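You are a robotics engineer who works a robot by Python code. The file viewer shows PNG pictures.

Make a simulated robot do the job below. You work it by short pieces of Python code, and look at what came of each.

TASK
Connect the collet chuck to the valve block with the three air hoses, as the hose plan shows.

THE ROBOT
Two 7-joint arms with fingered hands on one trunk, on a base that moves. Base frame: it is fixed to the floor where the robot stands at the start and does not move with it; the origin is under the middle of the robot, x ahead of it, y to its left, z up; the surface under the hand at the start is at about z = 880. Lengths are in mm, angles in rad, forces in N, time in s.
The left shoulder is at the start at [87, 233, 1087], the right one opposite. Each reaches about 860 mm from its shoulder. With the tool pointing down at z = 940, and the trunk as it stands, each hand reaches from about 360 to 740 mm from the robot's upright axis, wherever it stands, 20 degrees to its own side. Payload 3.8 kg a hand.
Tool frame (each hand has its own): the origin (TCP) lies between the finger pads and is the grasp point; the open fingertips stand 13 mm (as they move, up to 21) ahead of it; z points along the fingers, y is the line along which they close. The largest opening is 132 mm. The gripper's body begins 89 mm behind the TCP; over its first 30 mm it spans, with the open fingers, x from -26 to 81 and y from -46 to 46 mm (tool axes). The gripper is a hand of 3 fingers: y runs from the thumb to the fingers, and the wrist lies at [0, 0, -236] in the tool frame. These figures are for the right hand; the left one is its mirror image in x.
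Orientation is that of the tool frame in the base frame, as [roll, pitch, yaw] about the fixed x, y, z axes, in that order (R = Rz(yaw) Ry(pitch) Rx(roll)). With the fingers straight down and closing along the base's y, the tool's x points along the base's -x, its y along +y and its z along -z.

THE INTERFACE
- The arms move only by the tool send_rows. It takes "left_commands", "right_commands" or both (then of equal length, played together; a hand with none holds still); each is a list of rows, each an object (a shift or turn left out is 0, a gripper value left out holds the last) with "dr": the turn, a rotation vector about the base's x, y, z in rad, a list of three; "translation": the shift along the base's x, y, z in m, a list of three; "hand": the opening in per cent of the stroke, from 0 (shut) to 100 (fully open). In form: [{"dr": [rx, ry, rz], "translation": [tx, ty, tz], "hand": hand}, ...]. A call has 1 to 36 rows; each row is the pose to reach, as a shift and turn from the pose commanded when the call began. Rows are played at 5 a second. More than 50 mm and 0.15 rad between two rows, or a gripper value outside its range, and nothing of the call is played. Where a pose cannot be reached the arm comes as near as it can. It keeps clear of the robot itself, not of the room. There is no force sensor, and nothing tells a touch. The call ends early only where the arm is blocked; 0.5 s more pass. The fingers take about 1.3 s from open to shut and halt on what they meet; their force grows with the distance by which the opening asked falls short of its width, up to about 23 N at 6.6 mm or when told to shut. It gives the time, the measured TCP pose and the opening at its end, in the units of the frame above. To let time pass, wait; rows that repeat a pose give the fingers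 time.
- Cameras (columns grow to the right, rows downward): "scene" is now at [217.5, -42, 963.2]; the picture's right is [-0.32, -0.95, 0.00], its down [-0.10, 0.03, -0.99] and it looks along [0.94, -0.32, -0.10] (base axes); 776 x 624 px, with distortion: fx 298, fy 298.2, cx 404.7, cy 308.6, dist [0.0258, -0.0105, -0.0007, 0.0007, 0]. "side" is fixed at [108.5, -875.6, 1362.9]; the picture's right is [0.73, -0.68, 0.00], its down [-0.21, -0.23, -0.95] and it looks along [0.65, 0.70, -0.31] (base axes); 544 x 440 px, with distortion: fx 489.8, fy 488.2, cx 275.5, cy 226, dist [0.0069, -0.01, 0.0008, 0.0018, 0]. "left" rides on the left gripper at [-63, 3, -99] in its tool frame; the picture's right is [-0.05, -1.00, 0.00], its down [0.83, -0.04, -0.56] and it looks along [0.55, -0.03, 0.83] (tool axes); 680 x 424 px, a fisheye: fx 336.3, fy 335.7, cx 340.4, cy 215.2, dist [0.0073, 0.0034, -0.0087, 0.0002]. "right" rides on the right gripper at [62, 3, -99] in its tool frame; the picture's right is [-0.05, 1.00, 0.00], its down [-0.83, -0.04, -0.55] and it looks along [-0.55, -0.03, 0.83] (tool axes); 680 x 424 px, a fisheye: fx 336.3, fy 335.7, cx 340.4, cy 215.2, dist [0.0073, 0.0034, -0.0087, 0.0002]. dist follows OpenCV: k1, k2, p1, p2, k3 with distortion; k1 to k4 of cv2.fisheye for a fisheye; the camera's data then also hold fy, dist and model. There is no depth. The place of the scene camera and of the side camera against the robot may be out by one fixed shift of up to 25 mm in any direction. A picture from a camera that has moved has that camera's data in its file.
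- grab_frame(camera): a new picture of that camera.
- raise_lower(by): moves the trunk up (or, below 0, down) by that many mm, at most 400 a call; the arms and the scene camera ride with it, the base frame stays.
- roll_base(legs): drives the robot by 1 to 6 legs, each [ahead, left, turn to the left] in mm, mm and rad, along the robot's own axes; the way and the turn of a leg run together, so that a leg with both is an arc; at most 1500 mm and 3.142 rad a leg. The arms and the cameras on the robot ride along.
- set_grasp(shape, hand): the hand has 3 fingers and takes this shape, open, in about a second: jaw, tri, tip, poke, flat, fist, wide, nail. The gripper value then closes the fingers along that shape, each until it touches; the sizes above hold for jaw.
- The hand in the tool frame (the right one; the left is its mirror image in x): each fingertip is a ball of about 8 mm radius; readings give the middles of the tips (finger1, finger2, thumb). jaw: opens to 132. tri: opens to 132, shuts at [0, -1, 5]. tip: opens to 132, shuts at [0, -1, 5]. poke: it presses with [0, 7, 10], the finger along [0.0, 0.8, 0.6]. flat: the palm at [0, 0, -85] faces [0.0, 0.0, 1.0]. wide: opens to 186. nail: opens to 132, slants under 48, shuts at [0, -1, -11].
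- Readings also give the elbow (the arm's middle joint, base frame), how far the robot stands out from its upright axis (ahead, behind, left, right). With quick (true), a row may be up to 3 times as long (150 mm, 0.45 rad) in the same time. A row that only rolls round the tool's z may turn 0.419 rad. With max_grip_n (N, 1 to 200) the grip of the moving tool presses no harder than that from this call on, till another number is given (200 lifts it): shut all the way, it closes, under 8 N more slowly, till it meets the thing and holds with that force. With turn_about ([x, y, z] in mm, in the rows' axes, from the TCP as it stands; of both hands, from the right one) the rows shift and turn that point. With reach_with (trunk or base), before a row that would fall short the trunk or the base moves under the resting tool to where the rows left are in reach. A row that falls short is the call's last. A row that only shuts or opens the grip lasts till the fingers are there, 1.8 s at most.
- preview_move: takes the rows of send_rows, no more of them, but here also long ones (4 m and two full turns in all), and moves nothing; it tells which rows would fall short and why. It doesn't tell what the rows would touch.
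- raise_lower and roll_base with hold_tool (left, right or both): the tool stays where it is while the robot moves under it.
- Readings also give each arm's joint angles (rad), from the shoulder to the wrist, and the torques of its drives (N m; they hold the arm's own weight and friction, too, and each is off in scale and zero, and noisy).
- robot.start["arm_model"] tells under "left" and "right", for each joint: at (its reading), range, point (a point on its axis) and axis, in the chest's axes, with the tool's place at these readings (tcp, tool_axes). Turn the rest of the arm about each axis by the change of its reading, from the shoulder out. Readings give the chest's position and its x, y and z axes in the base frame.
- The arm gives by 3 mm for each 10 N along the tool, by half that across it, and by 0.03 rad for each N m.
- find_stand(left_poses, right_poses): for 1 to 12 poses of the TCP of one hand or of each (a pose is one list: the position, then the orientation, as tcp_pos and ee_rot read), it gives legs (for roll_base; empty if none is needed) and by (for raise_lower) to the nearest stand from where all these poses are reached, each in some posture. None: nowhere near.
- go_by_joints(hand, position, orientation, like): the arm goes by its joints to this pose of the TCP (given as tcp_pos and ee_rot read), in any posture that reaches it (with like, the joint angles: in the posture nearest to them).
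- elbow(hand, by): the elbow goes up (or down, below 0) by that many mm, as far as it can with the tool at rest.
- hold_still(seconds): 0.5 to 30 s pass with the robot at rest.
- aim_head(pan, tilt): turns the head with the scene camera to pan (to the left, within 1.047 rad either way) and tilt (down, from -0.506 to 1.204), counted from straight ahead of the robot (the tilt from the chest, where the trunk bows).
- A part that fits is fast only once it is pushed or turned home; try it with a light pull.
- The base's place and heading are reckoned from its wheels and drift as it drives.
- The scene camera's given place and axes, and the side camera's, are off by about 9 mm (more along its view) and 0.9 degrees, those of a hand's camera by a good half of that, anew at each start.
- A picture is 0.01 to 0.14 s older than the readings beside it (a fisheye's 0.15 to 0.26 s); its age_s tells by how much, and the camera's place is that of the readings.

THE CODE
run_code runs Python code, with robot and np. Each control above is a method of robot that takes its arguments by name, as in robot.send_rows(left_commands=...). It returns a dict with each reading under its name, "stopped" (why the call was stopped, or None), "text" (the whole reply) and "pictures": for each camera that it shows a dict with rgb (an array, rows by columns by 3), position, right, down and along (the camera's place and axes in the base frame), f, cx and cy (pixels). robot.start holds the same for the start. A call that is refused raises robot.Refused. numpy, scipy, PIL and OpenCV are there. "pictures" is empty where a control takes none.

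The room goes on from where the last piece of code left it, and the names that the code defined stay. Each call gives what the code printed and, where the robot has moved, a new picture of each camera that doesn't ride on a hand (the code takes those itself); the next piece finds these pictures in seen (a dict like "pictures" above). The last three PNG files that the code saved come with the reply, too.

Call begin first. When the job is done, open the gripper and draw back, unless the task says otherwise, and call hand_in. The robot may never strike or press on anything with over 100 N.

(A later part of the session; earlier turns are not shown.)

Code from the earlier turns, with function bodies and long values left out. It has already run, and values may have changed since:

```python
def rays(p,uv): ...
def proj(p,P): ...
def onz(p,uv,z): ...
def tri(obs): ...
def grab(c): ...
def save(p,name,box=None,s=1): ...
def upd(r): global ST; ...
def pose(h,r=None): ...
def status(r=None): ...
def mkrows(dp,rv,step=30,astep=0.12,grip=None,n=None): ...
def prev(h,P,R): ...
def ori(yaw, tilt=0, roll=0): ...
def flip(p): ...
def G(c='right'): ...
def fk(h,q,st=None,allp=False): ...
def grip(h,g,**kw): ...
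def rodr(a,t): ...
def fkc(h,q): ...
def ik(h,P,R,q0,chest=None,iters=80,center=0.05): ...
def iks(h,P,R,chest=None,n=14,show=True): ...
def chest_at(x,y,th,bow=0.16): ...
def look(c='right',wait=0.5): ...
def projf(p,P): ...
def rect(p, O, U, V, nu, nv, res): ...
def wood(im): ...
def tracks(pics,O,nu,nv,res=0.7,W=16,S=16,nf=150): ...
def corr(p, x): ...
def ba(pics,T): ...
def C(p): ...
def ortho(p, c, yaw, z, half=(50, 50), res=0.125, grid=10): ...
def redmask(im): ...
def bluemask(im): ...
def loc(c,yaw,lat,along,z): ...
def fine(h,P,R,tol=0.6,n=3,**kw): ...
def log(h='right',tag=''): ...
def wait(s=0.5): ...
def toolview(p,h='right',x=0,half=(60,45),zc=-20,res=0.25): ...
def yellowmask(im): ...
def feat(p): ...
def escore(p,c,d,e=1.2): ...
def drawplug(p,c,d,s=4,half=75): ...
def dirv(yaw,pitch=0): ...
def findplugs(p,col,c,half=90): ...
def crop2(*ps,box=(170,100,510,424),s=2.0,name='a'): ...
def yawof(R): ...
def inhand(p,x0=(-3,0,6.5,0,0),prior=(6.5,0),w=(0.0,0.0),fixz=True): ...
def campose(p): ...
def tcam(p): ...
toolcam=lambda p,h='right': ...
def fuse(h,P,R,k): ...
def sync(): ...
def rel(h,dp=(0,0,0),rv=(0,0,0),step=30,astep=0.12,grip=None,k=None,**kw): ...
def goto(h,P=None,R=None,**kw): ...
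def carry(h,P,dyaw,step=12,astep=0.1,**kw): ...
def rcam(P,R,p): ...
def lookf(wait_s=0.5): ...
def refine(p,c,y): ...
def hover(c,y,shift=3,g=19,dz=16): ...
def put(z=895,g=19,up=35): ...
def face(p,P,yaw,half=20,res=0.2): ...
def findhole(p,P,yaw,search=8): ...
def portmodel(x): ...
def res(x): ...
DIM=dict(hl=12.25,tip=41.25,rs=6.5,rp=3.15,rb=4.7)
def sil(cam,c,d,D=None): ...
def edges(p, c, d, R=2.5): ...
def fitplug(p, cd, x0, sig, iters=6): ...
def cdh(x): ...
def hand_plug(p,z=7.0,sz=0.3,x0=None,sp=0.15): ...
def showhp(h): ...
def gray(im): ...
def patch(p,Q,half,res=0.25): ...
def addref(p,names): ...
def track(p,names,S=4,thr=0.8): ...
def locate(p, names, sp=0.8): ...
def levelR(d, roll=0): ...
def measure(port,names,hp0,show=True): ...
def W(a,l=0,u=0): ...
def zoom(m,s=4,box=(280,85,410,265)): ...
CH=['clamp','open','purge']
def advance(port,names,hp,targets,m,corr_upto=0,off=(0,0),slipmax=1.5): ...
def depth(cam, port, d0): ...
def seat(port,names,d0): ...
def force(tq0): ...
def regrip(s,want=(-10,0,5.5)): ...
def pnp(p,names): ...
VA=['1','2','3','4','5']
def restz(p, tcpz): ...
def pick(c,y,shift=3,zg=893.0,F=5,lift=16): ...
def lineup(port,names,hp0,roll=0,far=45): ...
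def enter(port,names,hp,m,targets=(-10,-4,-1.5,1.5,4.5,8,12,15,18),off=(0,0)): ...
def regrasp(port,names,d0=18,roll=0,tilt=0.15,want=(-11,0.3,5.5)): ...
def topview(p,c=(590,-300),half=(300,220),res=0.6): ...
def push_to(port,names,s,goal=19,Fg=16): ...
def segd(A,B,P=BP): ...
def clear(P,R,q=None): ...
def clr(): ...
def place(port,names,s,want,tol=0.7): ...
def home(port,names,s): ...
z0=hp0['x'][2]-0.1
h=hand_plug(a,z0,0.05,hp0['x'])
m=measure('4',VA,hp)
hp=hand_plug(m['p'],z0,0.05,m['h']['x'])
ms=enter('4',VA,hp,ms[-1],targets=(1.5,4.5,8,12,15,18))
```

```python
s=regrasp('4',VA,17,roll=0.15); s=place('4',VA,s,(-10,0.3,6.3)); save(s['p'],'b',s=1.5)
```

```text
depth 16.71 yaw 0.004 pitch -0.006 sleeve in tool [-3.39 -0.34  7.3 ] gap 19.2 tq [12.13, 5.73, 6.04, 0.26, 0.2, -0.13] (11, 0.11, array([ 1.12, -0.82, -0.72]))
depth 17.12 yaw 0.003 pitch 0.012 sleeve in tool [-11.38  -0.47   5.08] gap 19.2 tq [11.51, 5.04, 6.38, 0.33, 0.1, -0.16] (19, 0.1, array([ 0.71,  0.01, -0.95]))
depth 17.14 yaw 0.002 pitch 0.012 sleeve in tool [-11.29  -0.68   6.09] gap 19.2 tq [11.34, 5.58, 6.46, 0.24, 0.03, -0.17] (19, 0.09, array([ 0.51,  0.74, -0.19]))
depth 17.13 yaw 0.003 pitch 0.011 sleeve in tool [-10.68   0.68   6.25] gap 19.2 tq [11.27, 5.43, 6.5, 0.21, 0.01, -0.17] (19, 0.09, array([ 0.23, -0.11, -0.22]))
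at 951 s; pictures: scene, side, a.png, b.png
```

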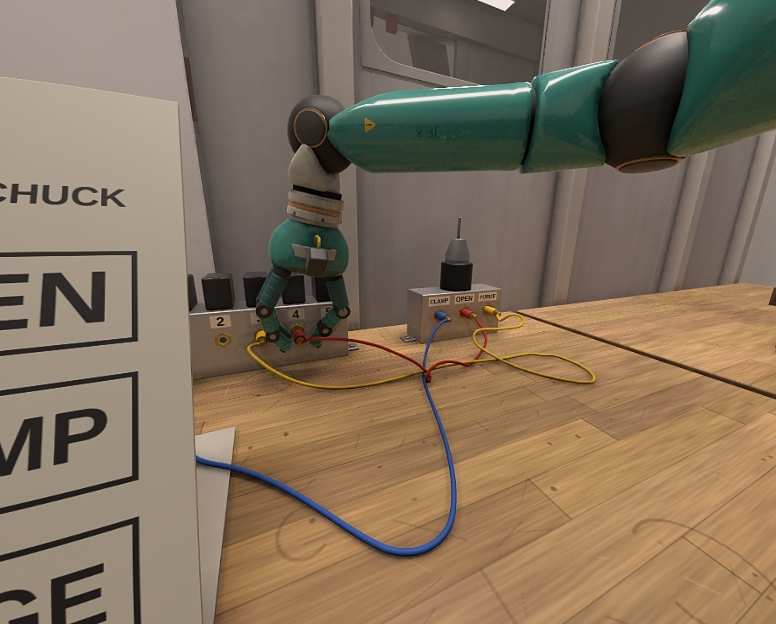

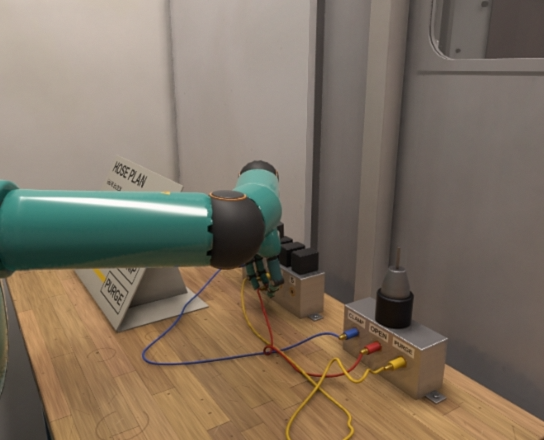

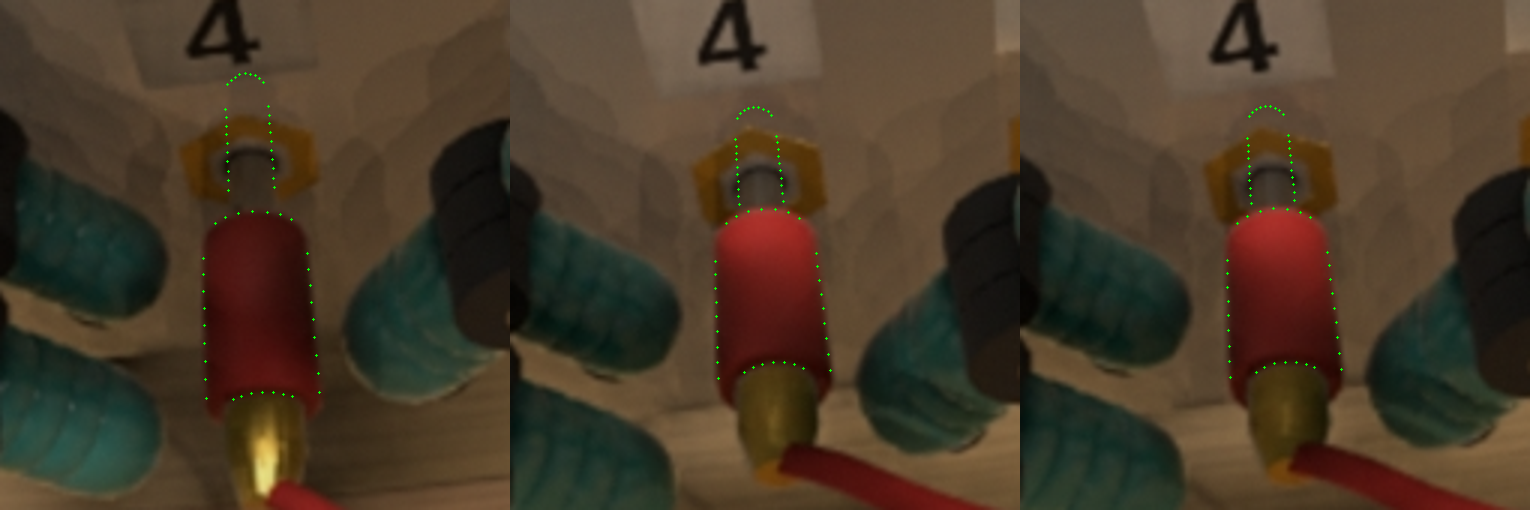

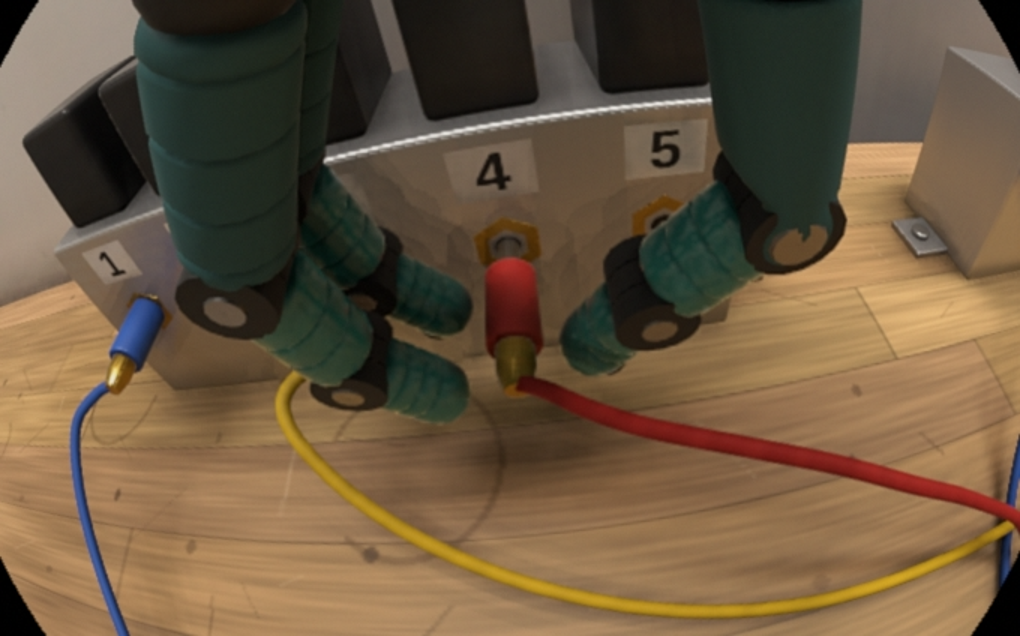

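```python
s=home('4',VA,s); save(s['p'],'b',s=1.5)
```

```text
depth 17.62 yaw -0.002 pitch 0.007 sleeve in tool [-10.41   1.35   6.18] gap 8.7 tq [11.28, 5.95, 6.5, 0.12, -0.03, -0.13] (16, 0.08, array([ 0.96, -0.5 , -0.34]))
depth 18.00 yaw -0.019 pitch 0.007 sleeve in tool [-10.     1.65   5.64] gap 8.3 tq [11.95, 6.15, 7.1, -0.6, -1.0, -0.68] (15, 0.08, array([-0.59, -0.47, -0.61]))
    F [ 4.7 -0.2 -0.2]
depth 19.47 yaw -0.009 pitch 0.008 sleeve in tool [-10.04   1.73   6.01] gap 8.2 tq [12.53, 7.78, 7.56, -1.51, -1.85, -1.06] (15, 0.09, array([-1.09, -0.68, -0.23]))
    F [ 8.6 -1.   0.1]
depth 19.34 yaw -0.011 pitch 0.011 sleeve in tool [-9.44  1.58  5.2 ] gap 8.2 tq [12.73, 7.5, 7.58, -1.79, -2.08, -1.36] (15, 0.06, array([-1.96, -0.16, -0.72]))
    F [10.3 -0.3 -0.6]
depth 20.51 yaw -0.016 pitch 0.008 sleeve in tool [-9.66  1.64  5.76] gap 8.2 tq [13.37, 7.87, 8.0, -2.27, -2.67, -1.58] (16, 0.09, array([-2.58, -0.39, -0.18]))
    F [12.7 -0.9 -0.2]
depth 24.75 yaw -0.002 pitch 0.013 sleeve in tool [-9.7   1.6   5.53] gap 8.2 tq [12.56, 7.79, 7.32, -1.68, -2.01, -1.17] (13, 0.08, array([-0.63, -1.04, -0.3 ]))
    F [ 9.5 -1.  -0.5]
depth 26.21 yaw -0.031 pitch 0.002 sleeve in tool [-9.51  1.68  5.34] gap 8.2 tq [12.56, 7.75, 7.22, -1.87, -2.04, -1.22] (15, 0.08, array([-0.89, -0.85, -0.6 ]))
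    F [ 9.8 -1.  -0.8]
depth 29.91 yaw -0.020 pitch 0.005 sleeve in tool [-9.58  1.61  5.46] gap 8.2 tq [12.87, 7.63, 7.21, -1.84, -2.01, -1.2] (14, 0.08, array([ 0.33, -1.2 , -0.42]))
    F [ 9.6 -1.1 -0.5]
depth 30.13 yaw -0.011 pitch 0.003 sleeve in tool [-8.96  1.53  5.14] gap 8.2 tq [13.54, 7.65, 7.9, -2.28, -2.78, -2.05] (14, 0.08, array([-0.82, -1.07, -0.71]))
    F [14.4  0.2 -1.2]
depth 30.13 yaw -0.009 pitch -0.001 sleeve in tool [-8.57  1.44  4.88] gap 8.2 tq [14.17, 8.4, 8.17, -3.09, -3.65, -2.72] (14, 0.09, array([-1.91, -0.46, -0.79]))
    F [19.1  0.4 -2. ]
pushed to 30.129278075789717 [19.148  0.445 -1.994]
depth 30.69 yaw -0.013 pitch 0.006 sleeve in tool [-10.73   1.58   6.49] gap 8.3 tq [11.76, 4.46, 6.6, 1.36, 1.19, 0.23] (14, 0.1, array([ 1.16, -0.86,  0.96]))
pull [-5.4  1.   2.4]
depth 30.34 yaw -0.005 pitch 0.003 sleeve in tool [-9.87  2.72  6.21] gap 21.3 tq [11.57, 5.27, 6.32, 0.23, 0.01, -0.17] (15, 0.09, array([-0.67, -1.7 ,  0.19]))
at 974 s; pictures: scene, side, a.png, b.png
```

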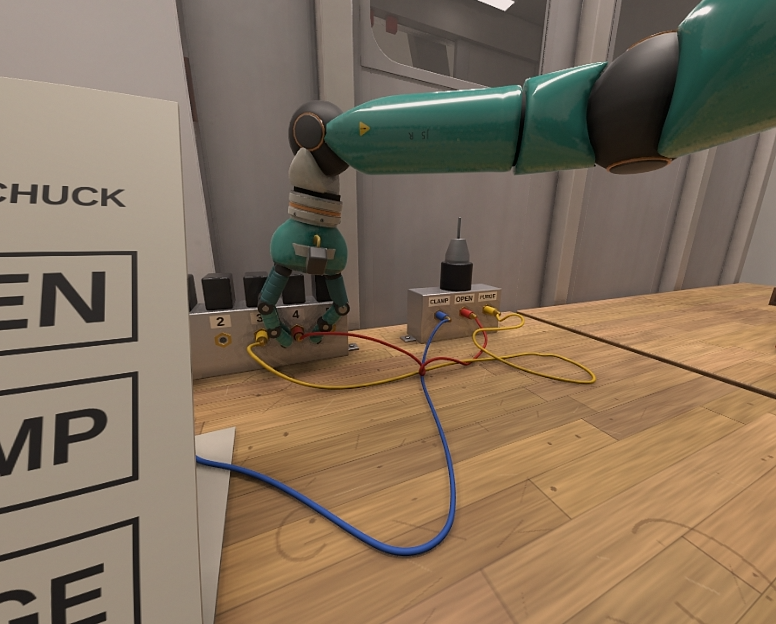

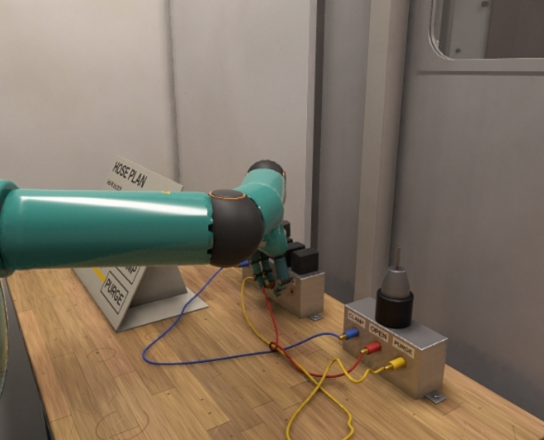

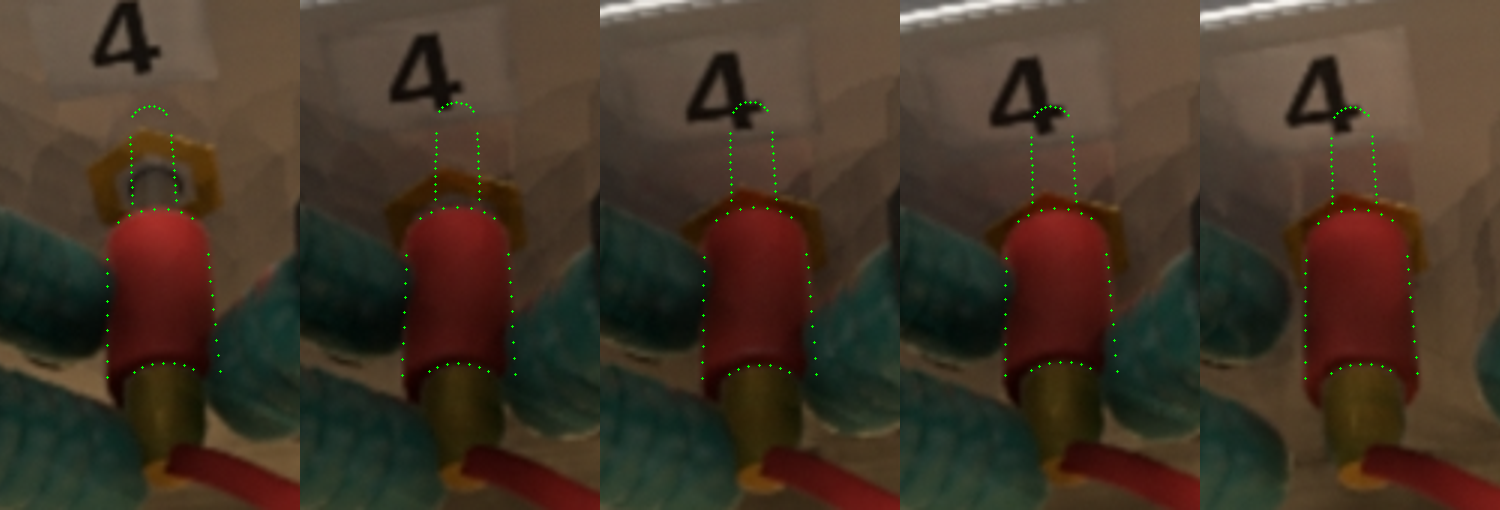

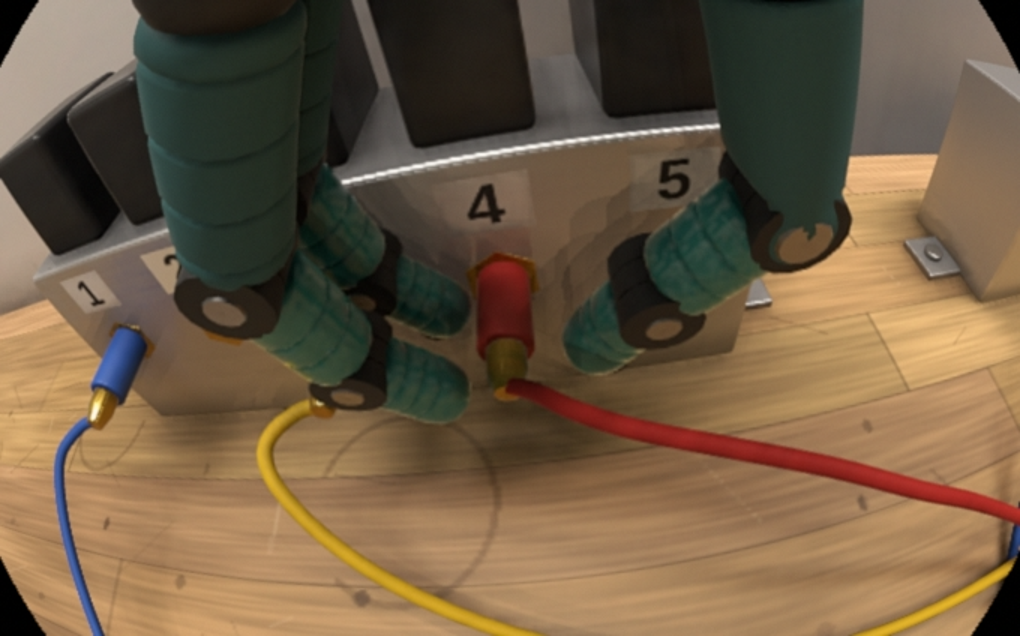

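```python
rel('right',W(-6,0,35),step=6)
goto('right',(630,-260,1010),ori(-0.17,0.25),step=15,astep=0.07); clr()
grip('right',100)
a=lookf(); save(a,'a',s=1.5)
goto('right',(575,-420,1010),ori(-0.17,0.25),step=20,astep=0.07); clr()
b=lookf(); save(b,'b',s=1.5)
```

```text
clear {'e': 0, 'm': 0, 'q4': np.float64(1.88), 'fore': 125, 'hand': 99, 'cam': 115, 'upper': 340} elb [391.3, -487.1, 1226.4] q [1.41, 1.292, -1.093, 1.88, -1.689, 1.517, 2.756]
clear {'e': 0, 'm': 0, 'q4': np.float64(1.97), 'fore': 277, 'hand': 262, 'cam': 284, 'upper': 359} elb [259.9, -560.9, 1267.6] q [1.175, 1.772, -1.037, 1.972, -1.532, 1.283, 2.395]
at 982 s; pictures: scene, side, a.png, b.png
```

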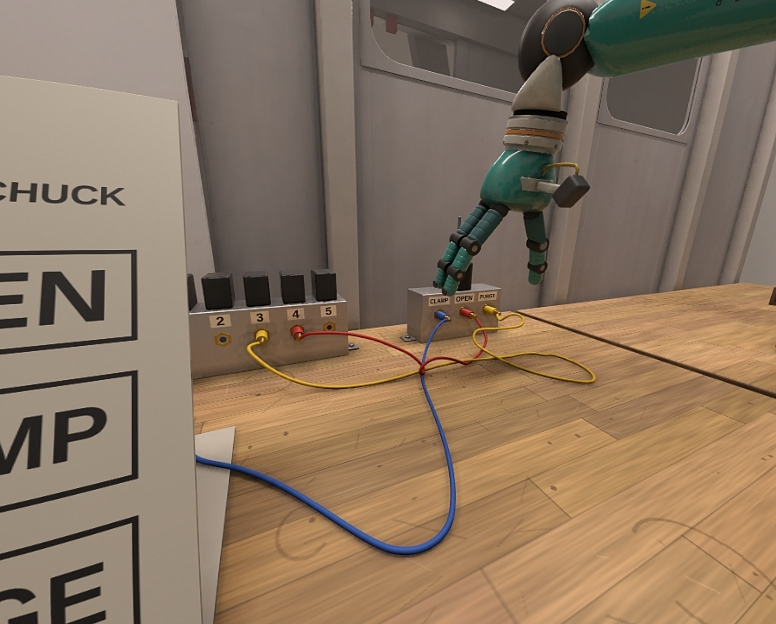

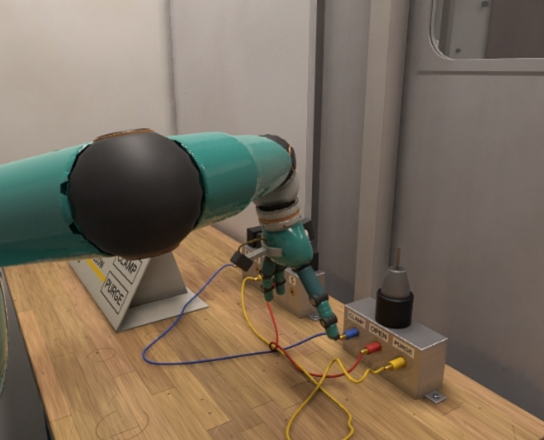

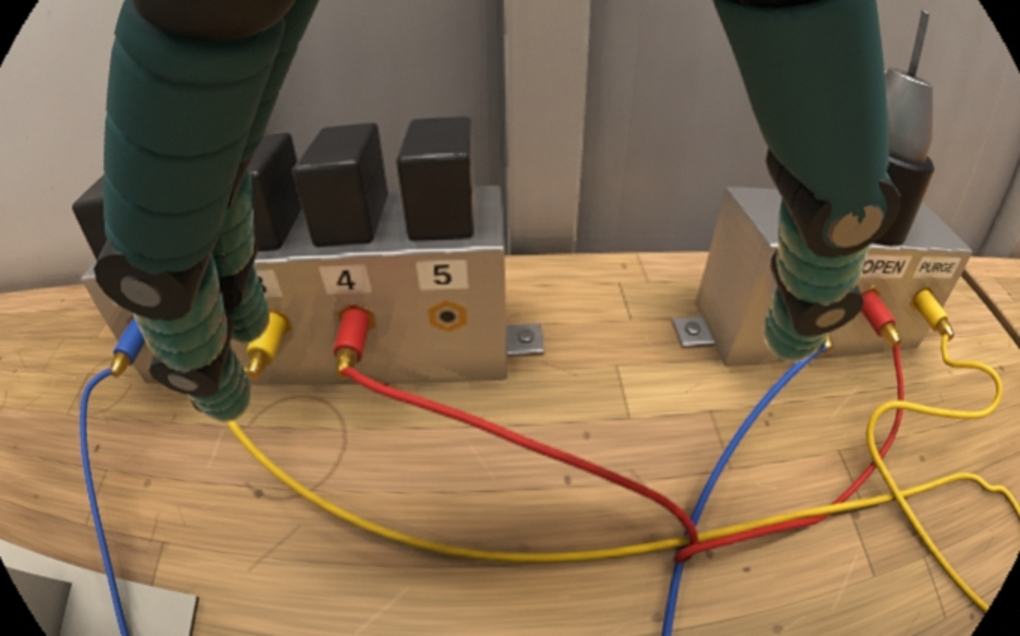

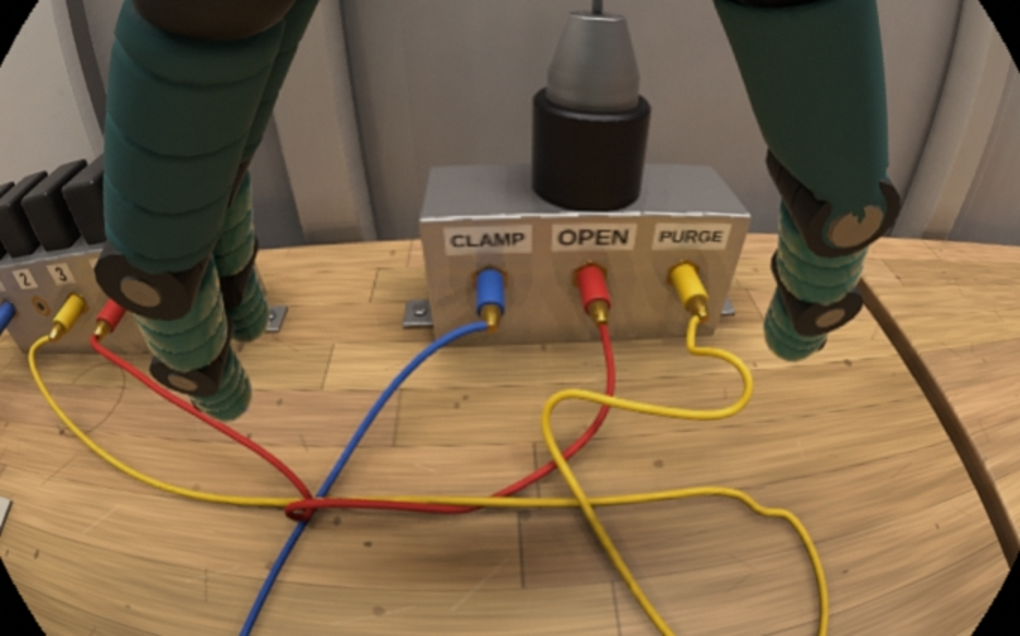

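```python
def check(ports,names):
    p=lookf(); P,R,cam=locate(p,names); out=[]
    for port,rb in ports:
        DIM['rb']=rb; x,(c,d)=depth(cam,port,30); print(port,'depth %.2f'%x[0],x[1:].round(3),p.get('nobs')); out.append(drawplug(cam,c,d,s=5,half=40))
    DIM['rb']=4.7
    return p,np.hstack(out)
goto('right',(625,-475,985),ori(-0.17,0.1),step=15,astep=0.07)
p1,i1=check([('clamp',4.7),('open',4.7),('purge',6.2)],CH)
goto('right',(640,-300,1000),ori(-0.17,0.1),step=20,astep=0.07)
goto('right',(680,-180,985),ori(-0.17,0.1),step=15,astep=0.07); clr()
p2,i2=check([('3',6.2),('4',4.7)],VA)
goto('right',(695,-100,985),ori(-0.17,0.1),step=15,astep=0.07) if False else None
save(np.hstack([i1,i2]),'a'); save(p2,'b',s=1.5)
```

```text
clamp depth 30.04 [-0.019 -0.005 -0.152 -0.006] (9, 0.05, array([ 0.68, -0.06,  0.03]))
open depth 30.70 [0.038 0.007 0.322 0.004] (9, 0.05, array([ 0.68, -0.06,  0.03]))
purge depth 30.23 [-0.039  0.007 -0.481  0.022] (9, 0.05, array([ 0.68, -0.06,  0.03]))
clear {'e': 0, 'm': 0, 'q4': np.float64(1.46), 'fore': 78, 'hand': 60, 'cam': 49, 'upper': 259} elb [455.6, -398.0, 1204.2] q [1.506, 0.949, -1.166, 1.463, -1.642, 1.576, 2.672]
3 depth 30.20 [-0.04  -0.003 -0.352 -0.01 ] (28, 0.1, array([ 0.14, -0.25,  0.04]))
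4 depth 30.82 [-0.034 -0.005 -0.376  0.001] (28, 0.1, array([ 0.14, -0.25,  0.04]))
at 990 s; pictures: scene, side, a.png, b.png
```

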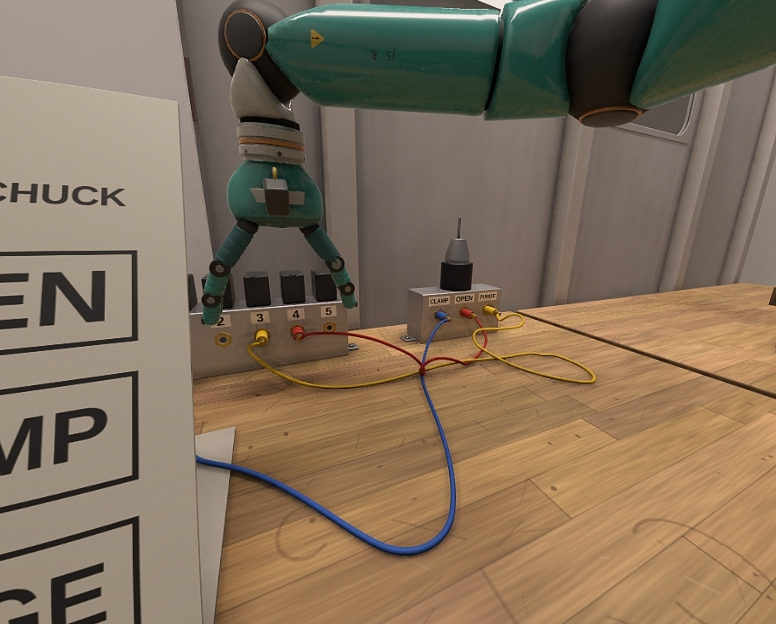

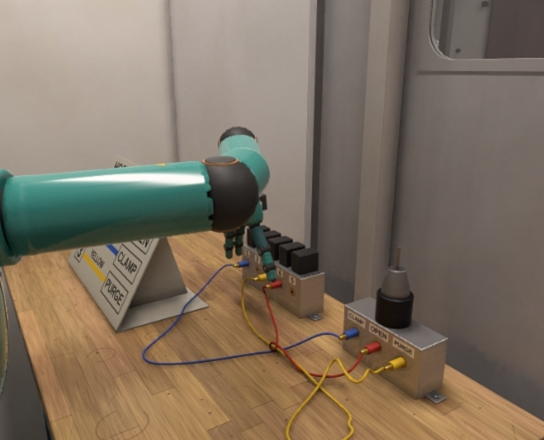

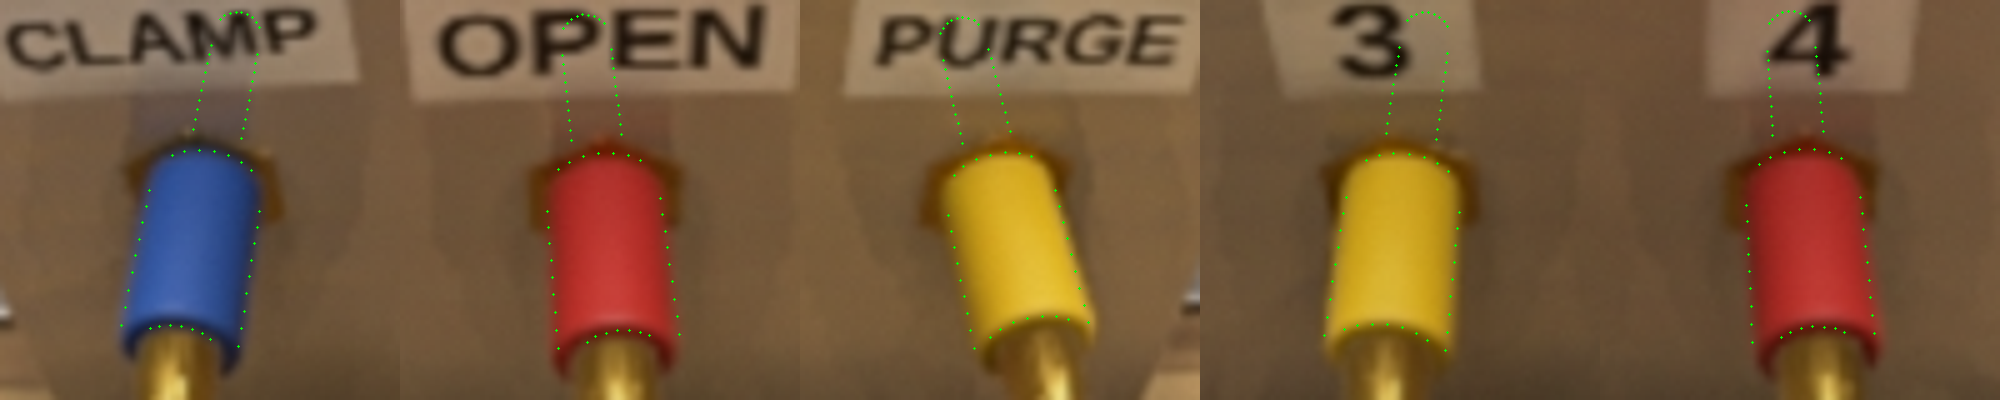

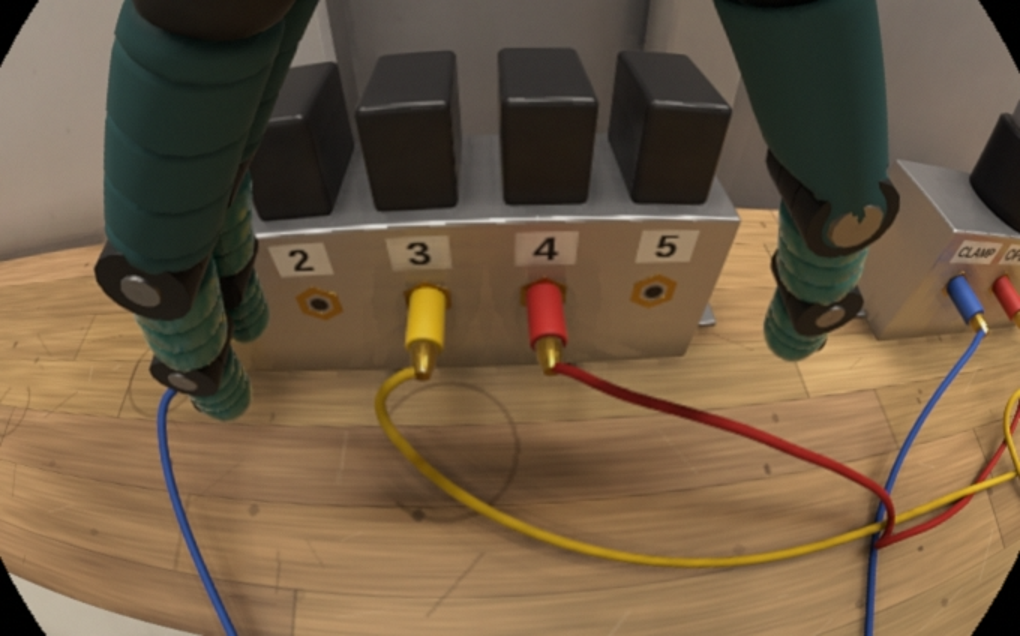

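```python
goto('right',(670,-250,985),ori(-0.17,0.1),step=15,astep=0.07)
p3,i3=check([('1',4.7)],VA); save(i3,'a'); save(p3,'b',s=1.5)
goto('right',(600,-320,1040),ori(-0.1,0.1),step=20,astep=0.07)
goto('right',(480,-360,1070),ori(0.0,0.1),step=20,astep=0.07); clr()
r=robot.aim_head(pan=0.2,tilt=0.0)
from PIL import Image
Image.fromarray(robot.grab_frame(camera='scene')['pictures']['scene']['rgb']).save('c.png')
r=robot.hold_still(seconds=3)
r=robot.aim_head(pan=-0.33,tilt=0.1)
```

```text
1 depth 30.03 [ 0.012 -0.006  0.133  0.015] (19, 0.08, array([ 0.38,  1.12, -0.03]))
clear {'e': 0, 'm': 0, 'q4': np.float64(2.22), 'fore': 274, 'hand': 226, 'cam': 257, 'upper': 359} elb [234.5, -559.1, 1292.5] q [1.316, 1.862, -0.941, 2.215, -1.269, 1.511, 2.402]
at 1001 s; pictures: scene, side, a.png, b.png, c.png
```

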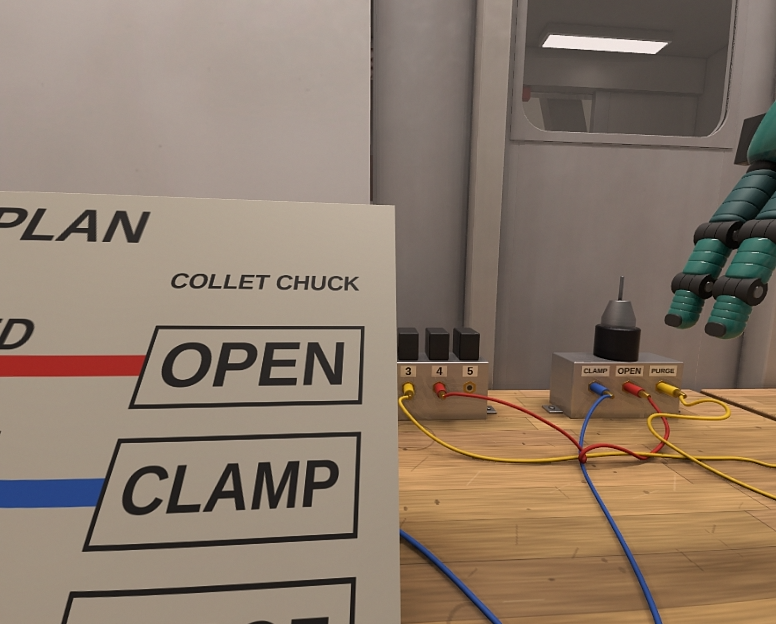

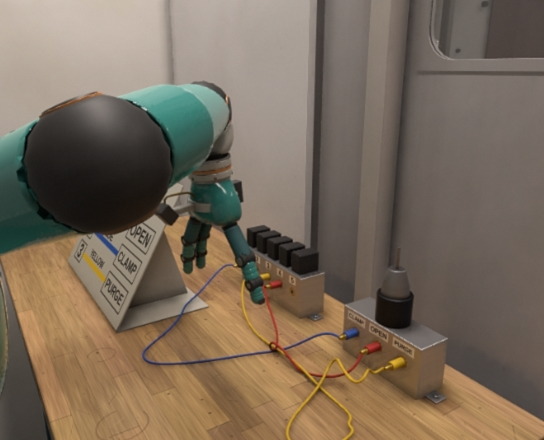

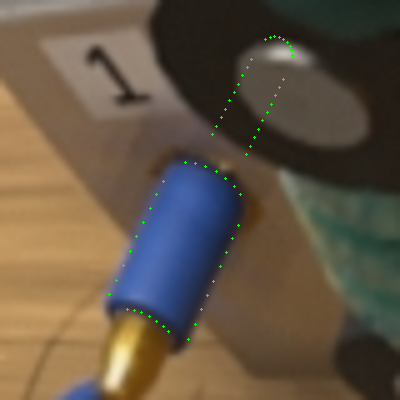

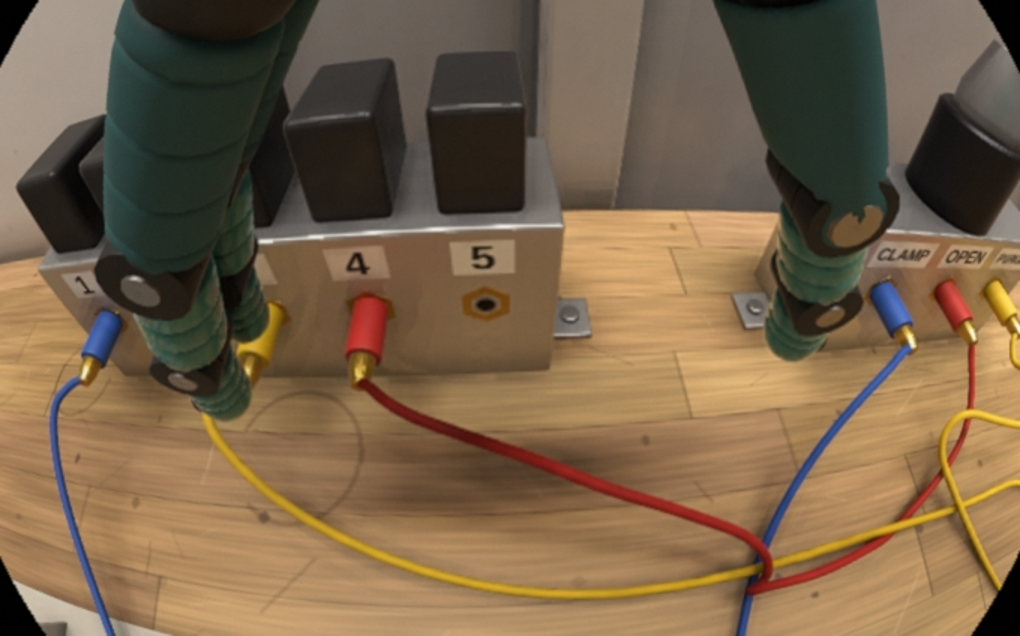

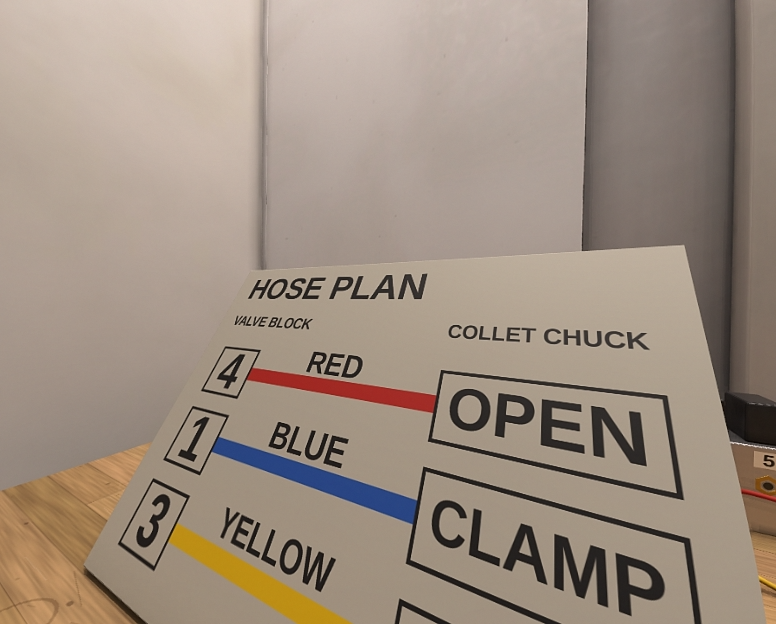

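Request:
hand_in()

```text
Handed in.
```

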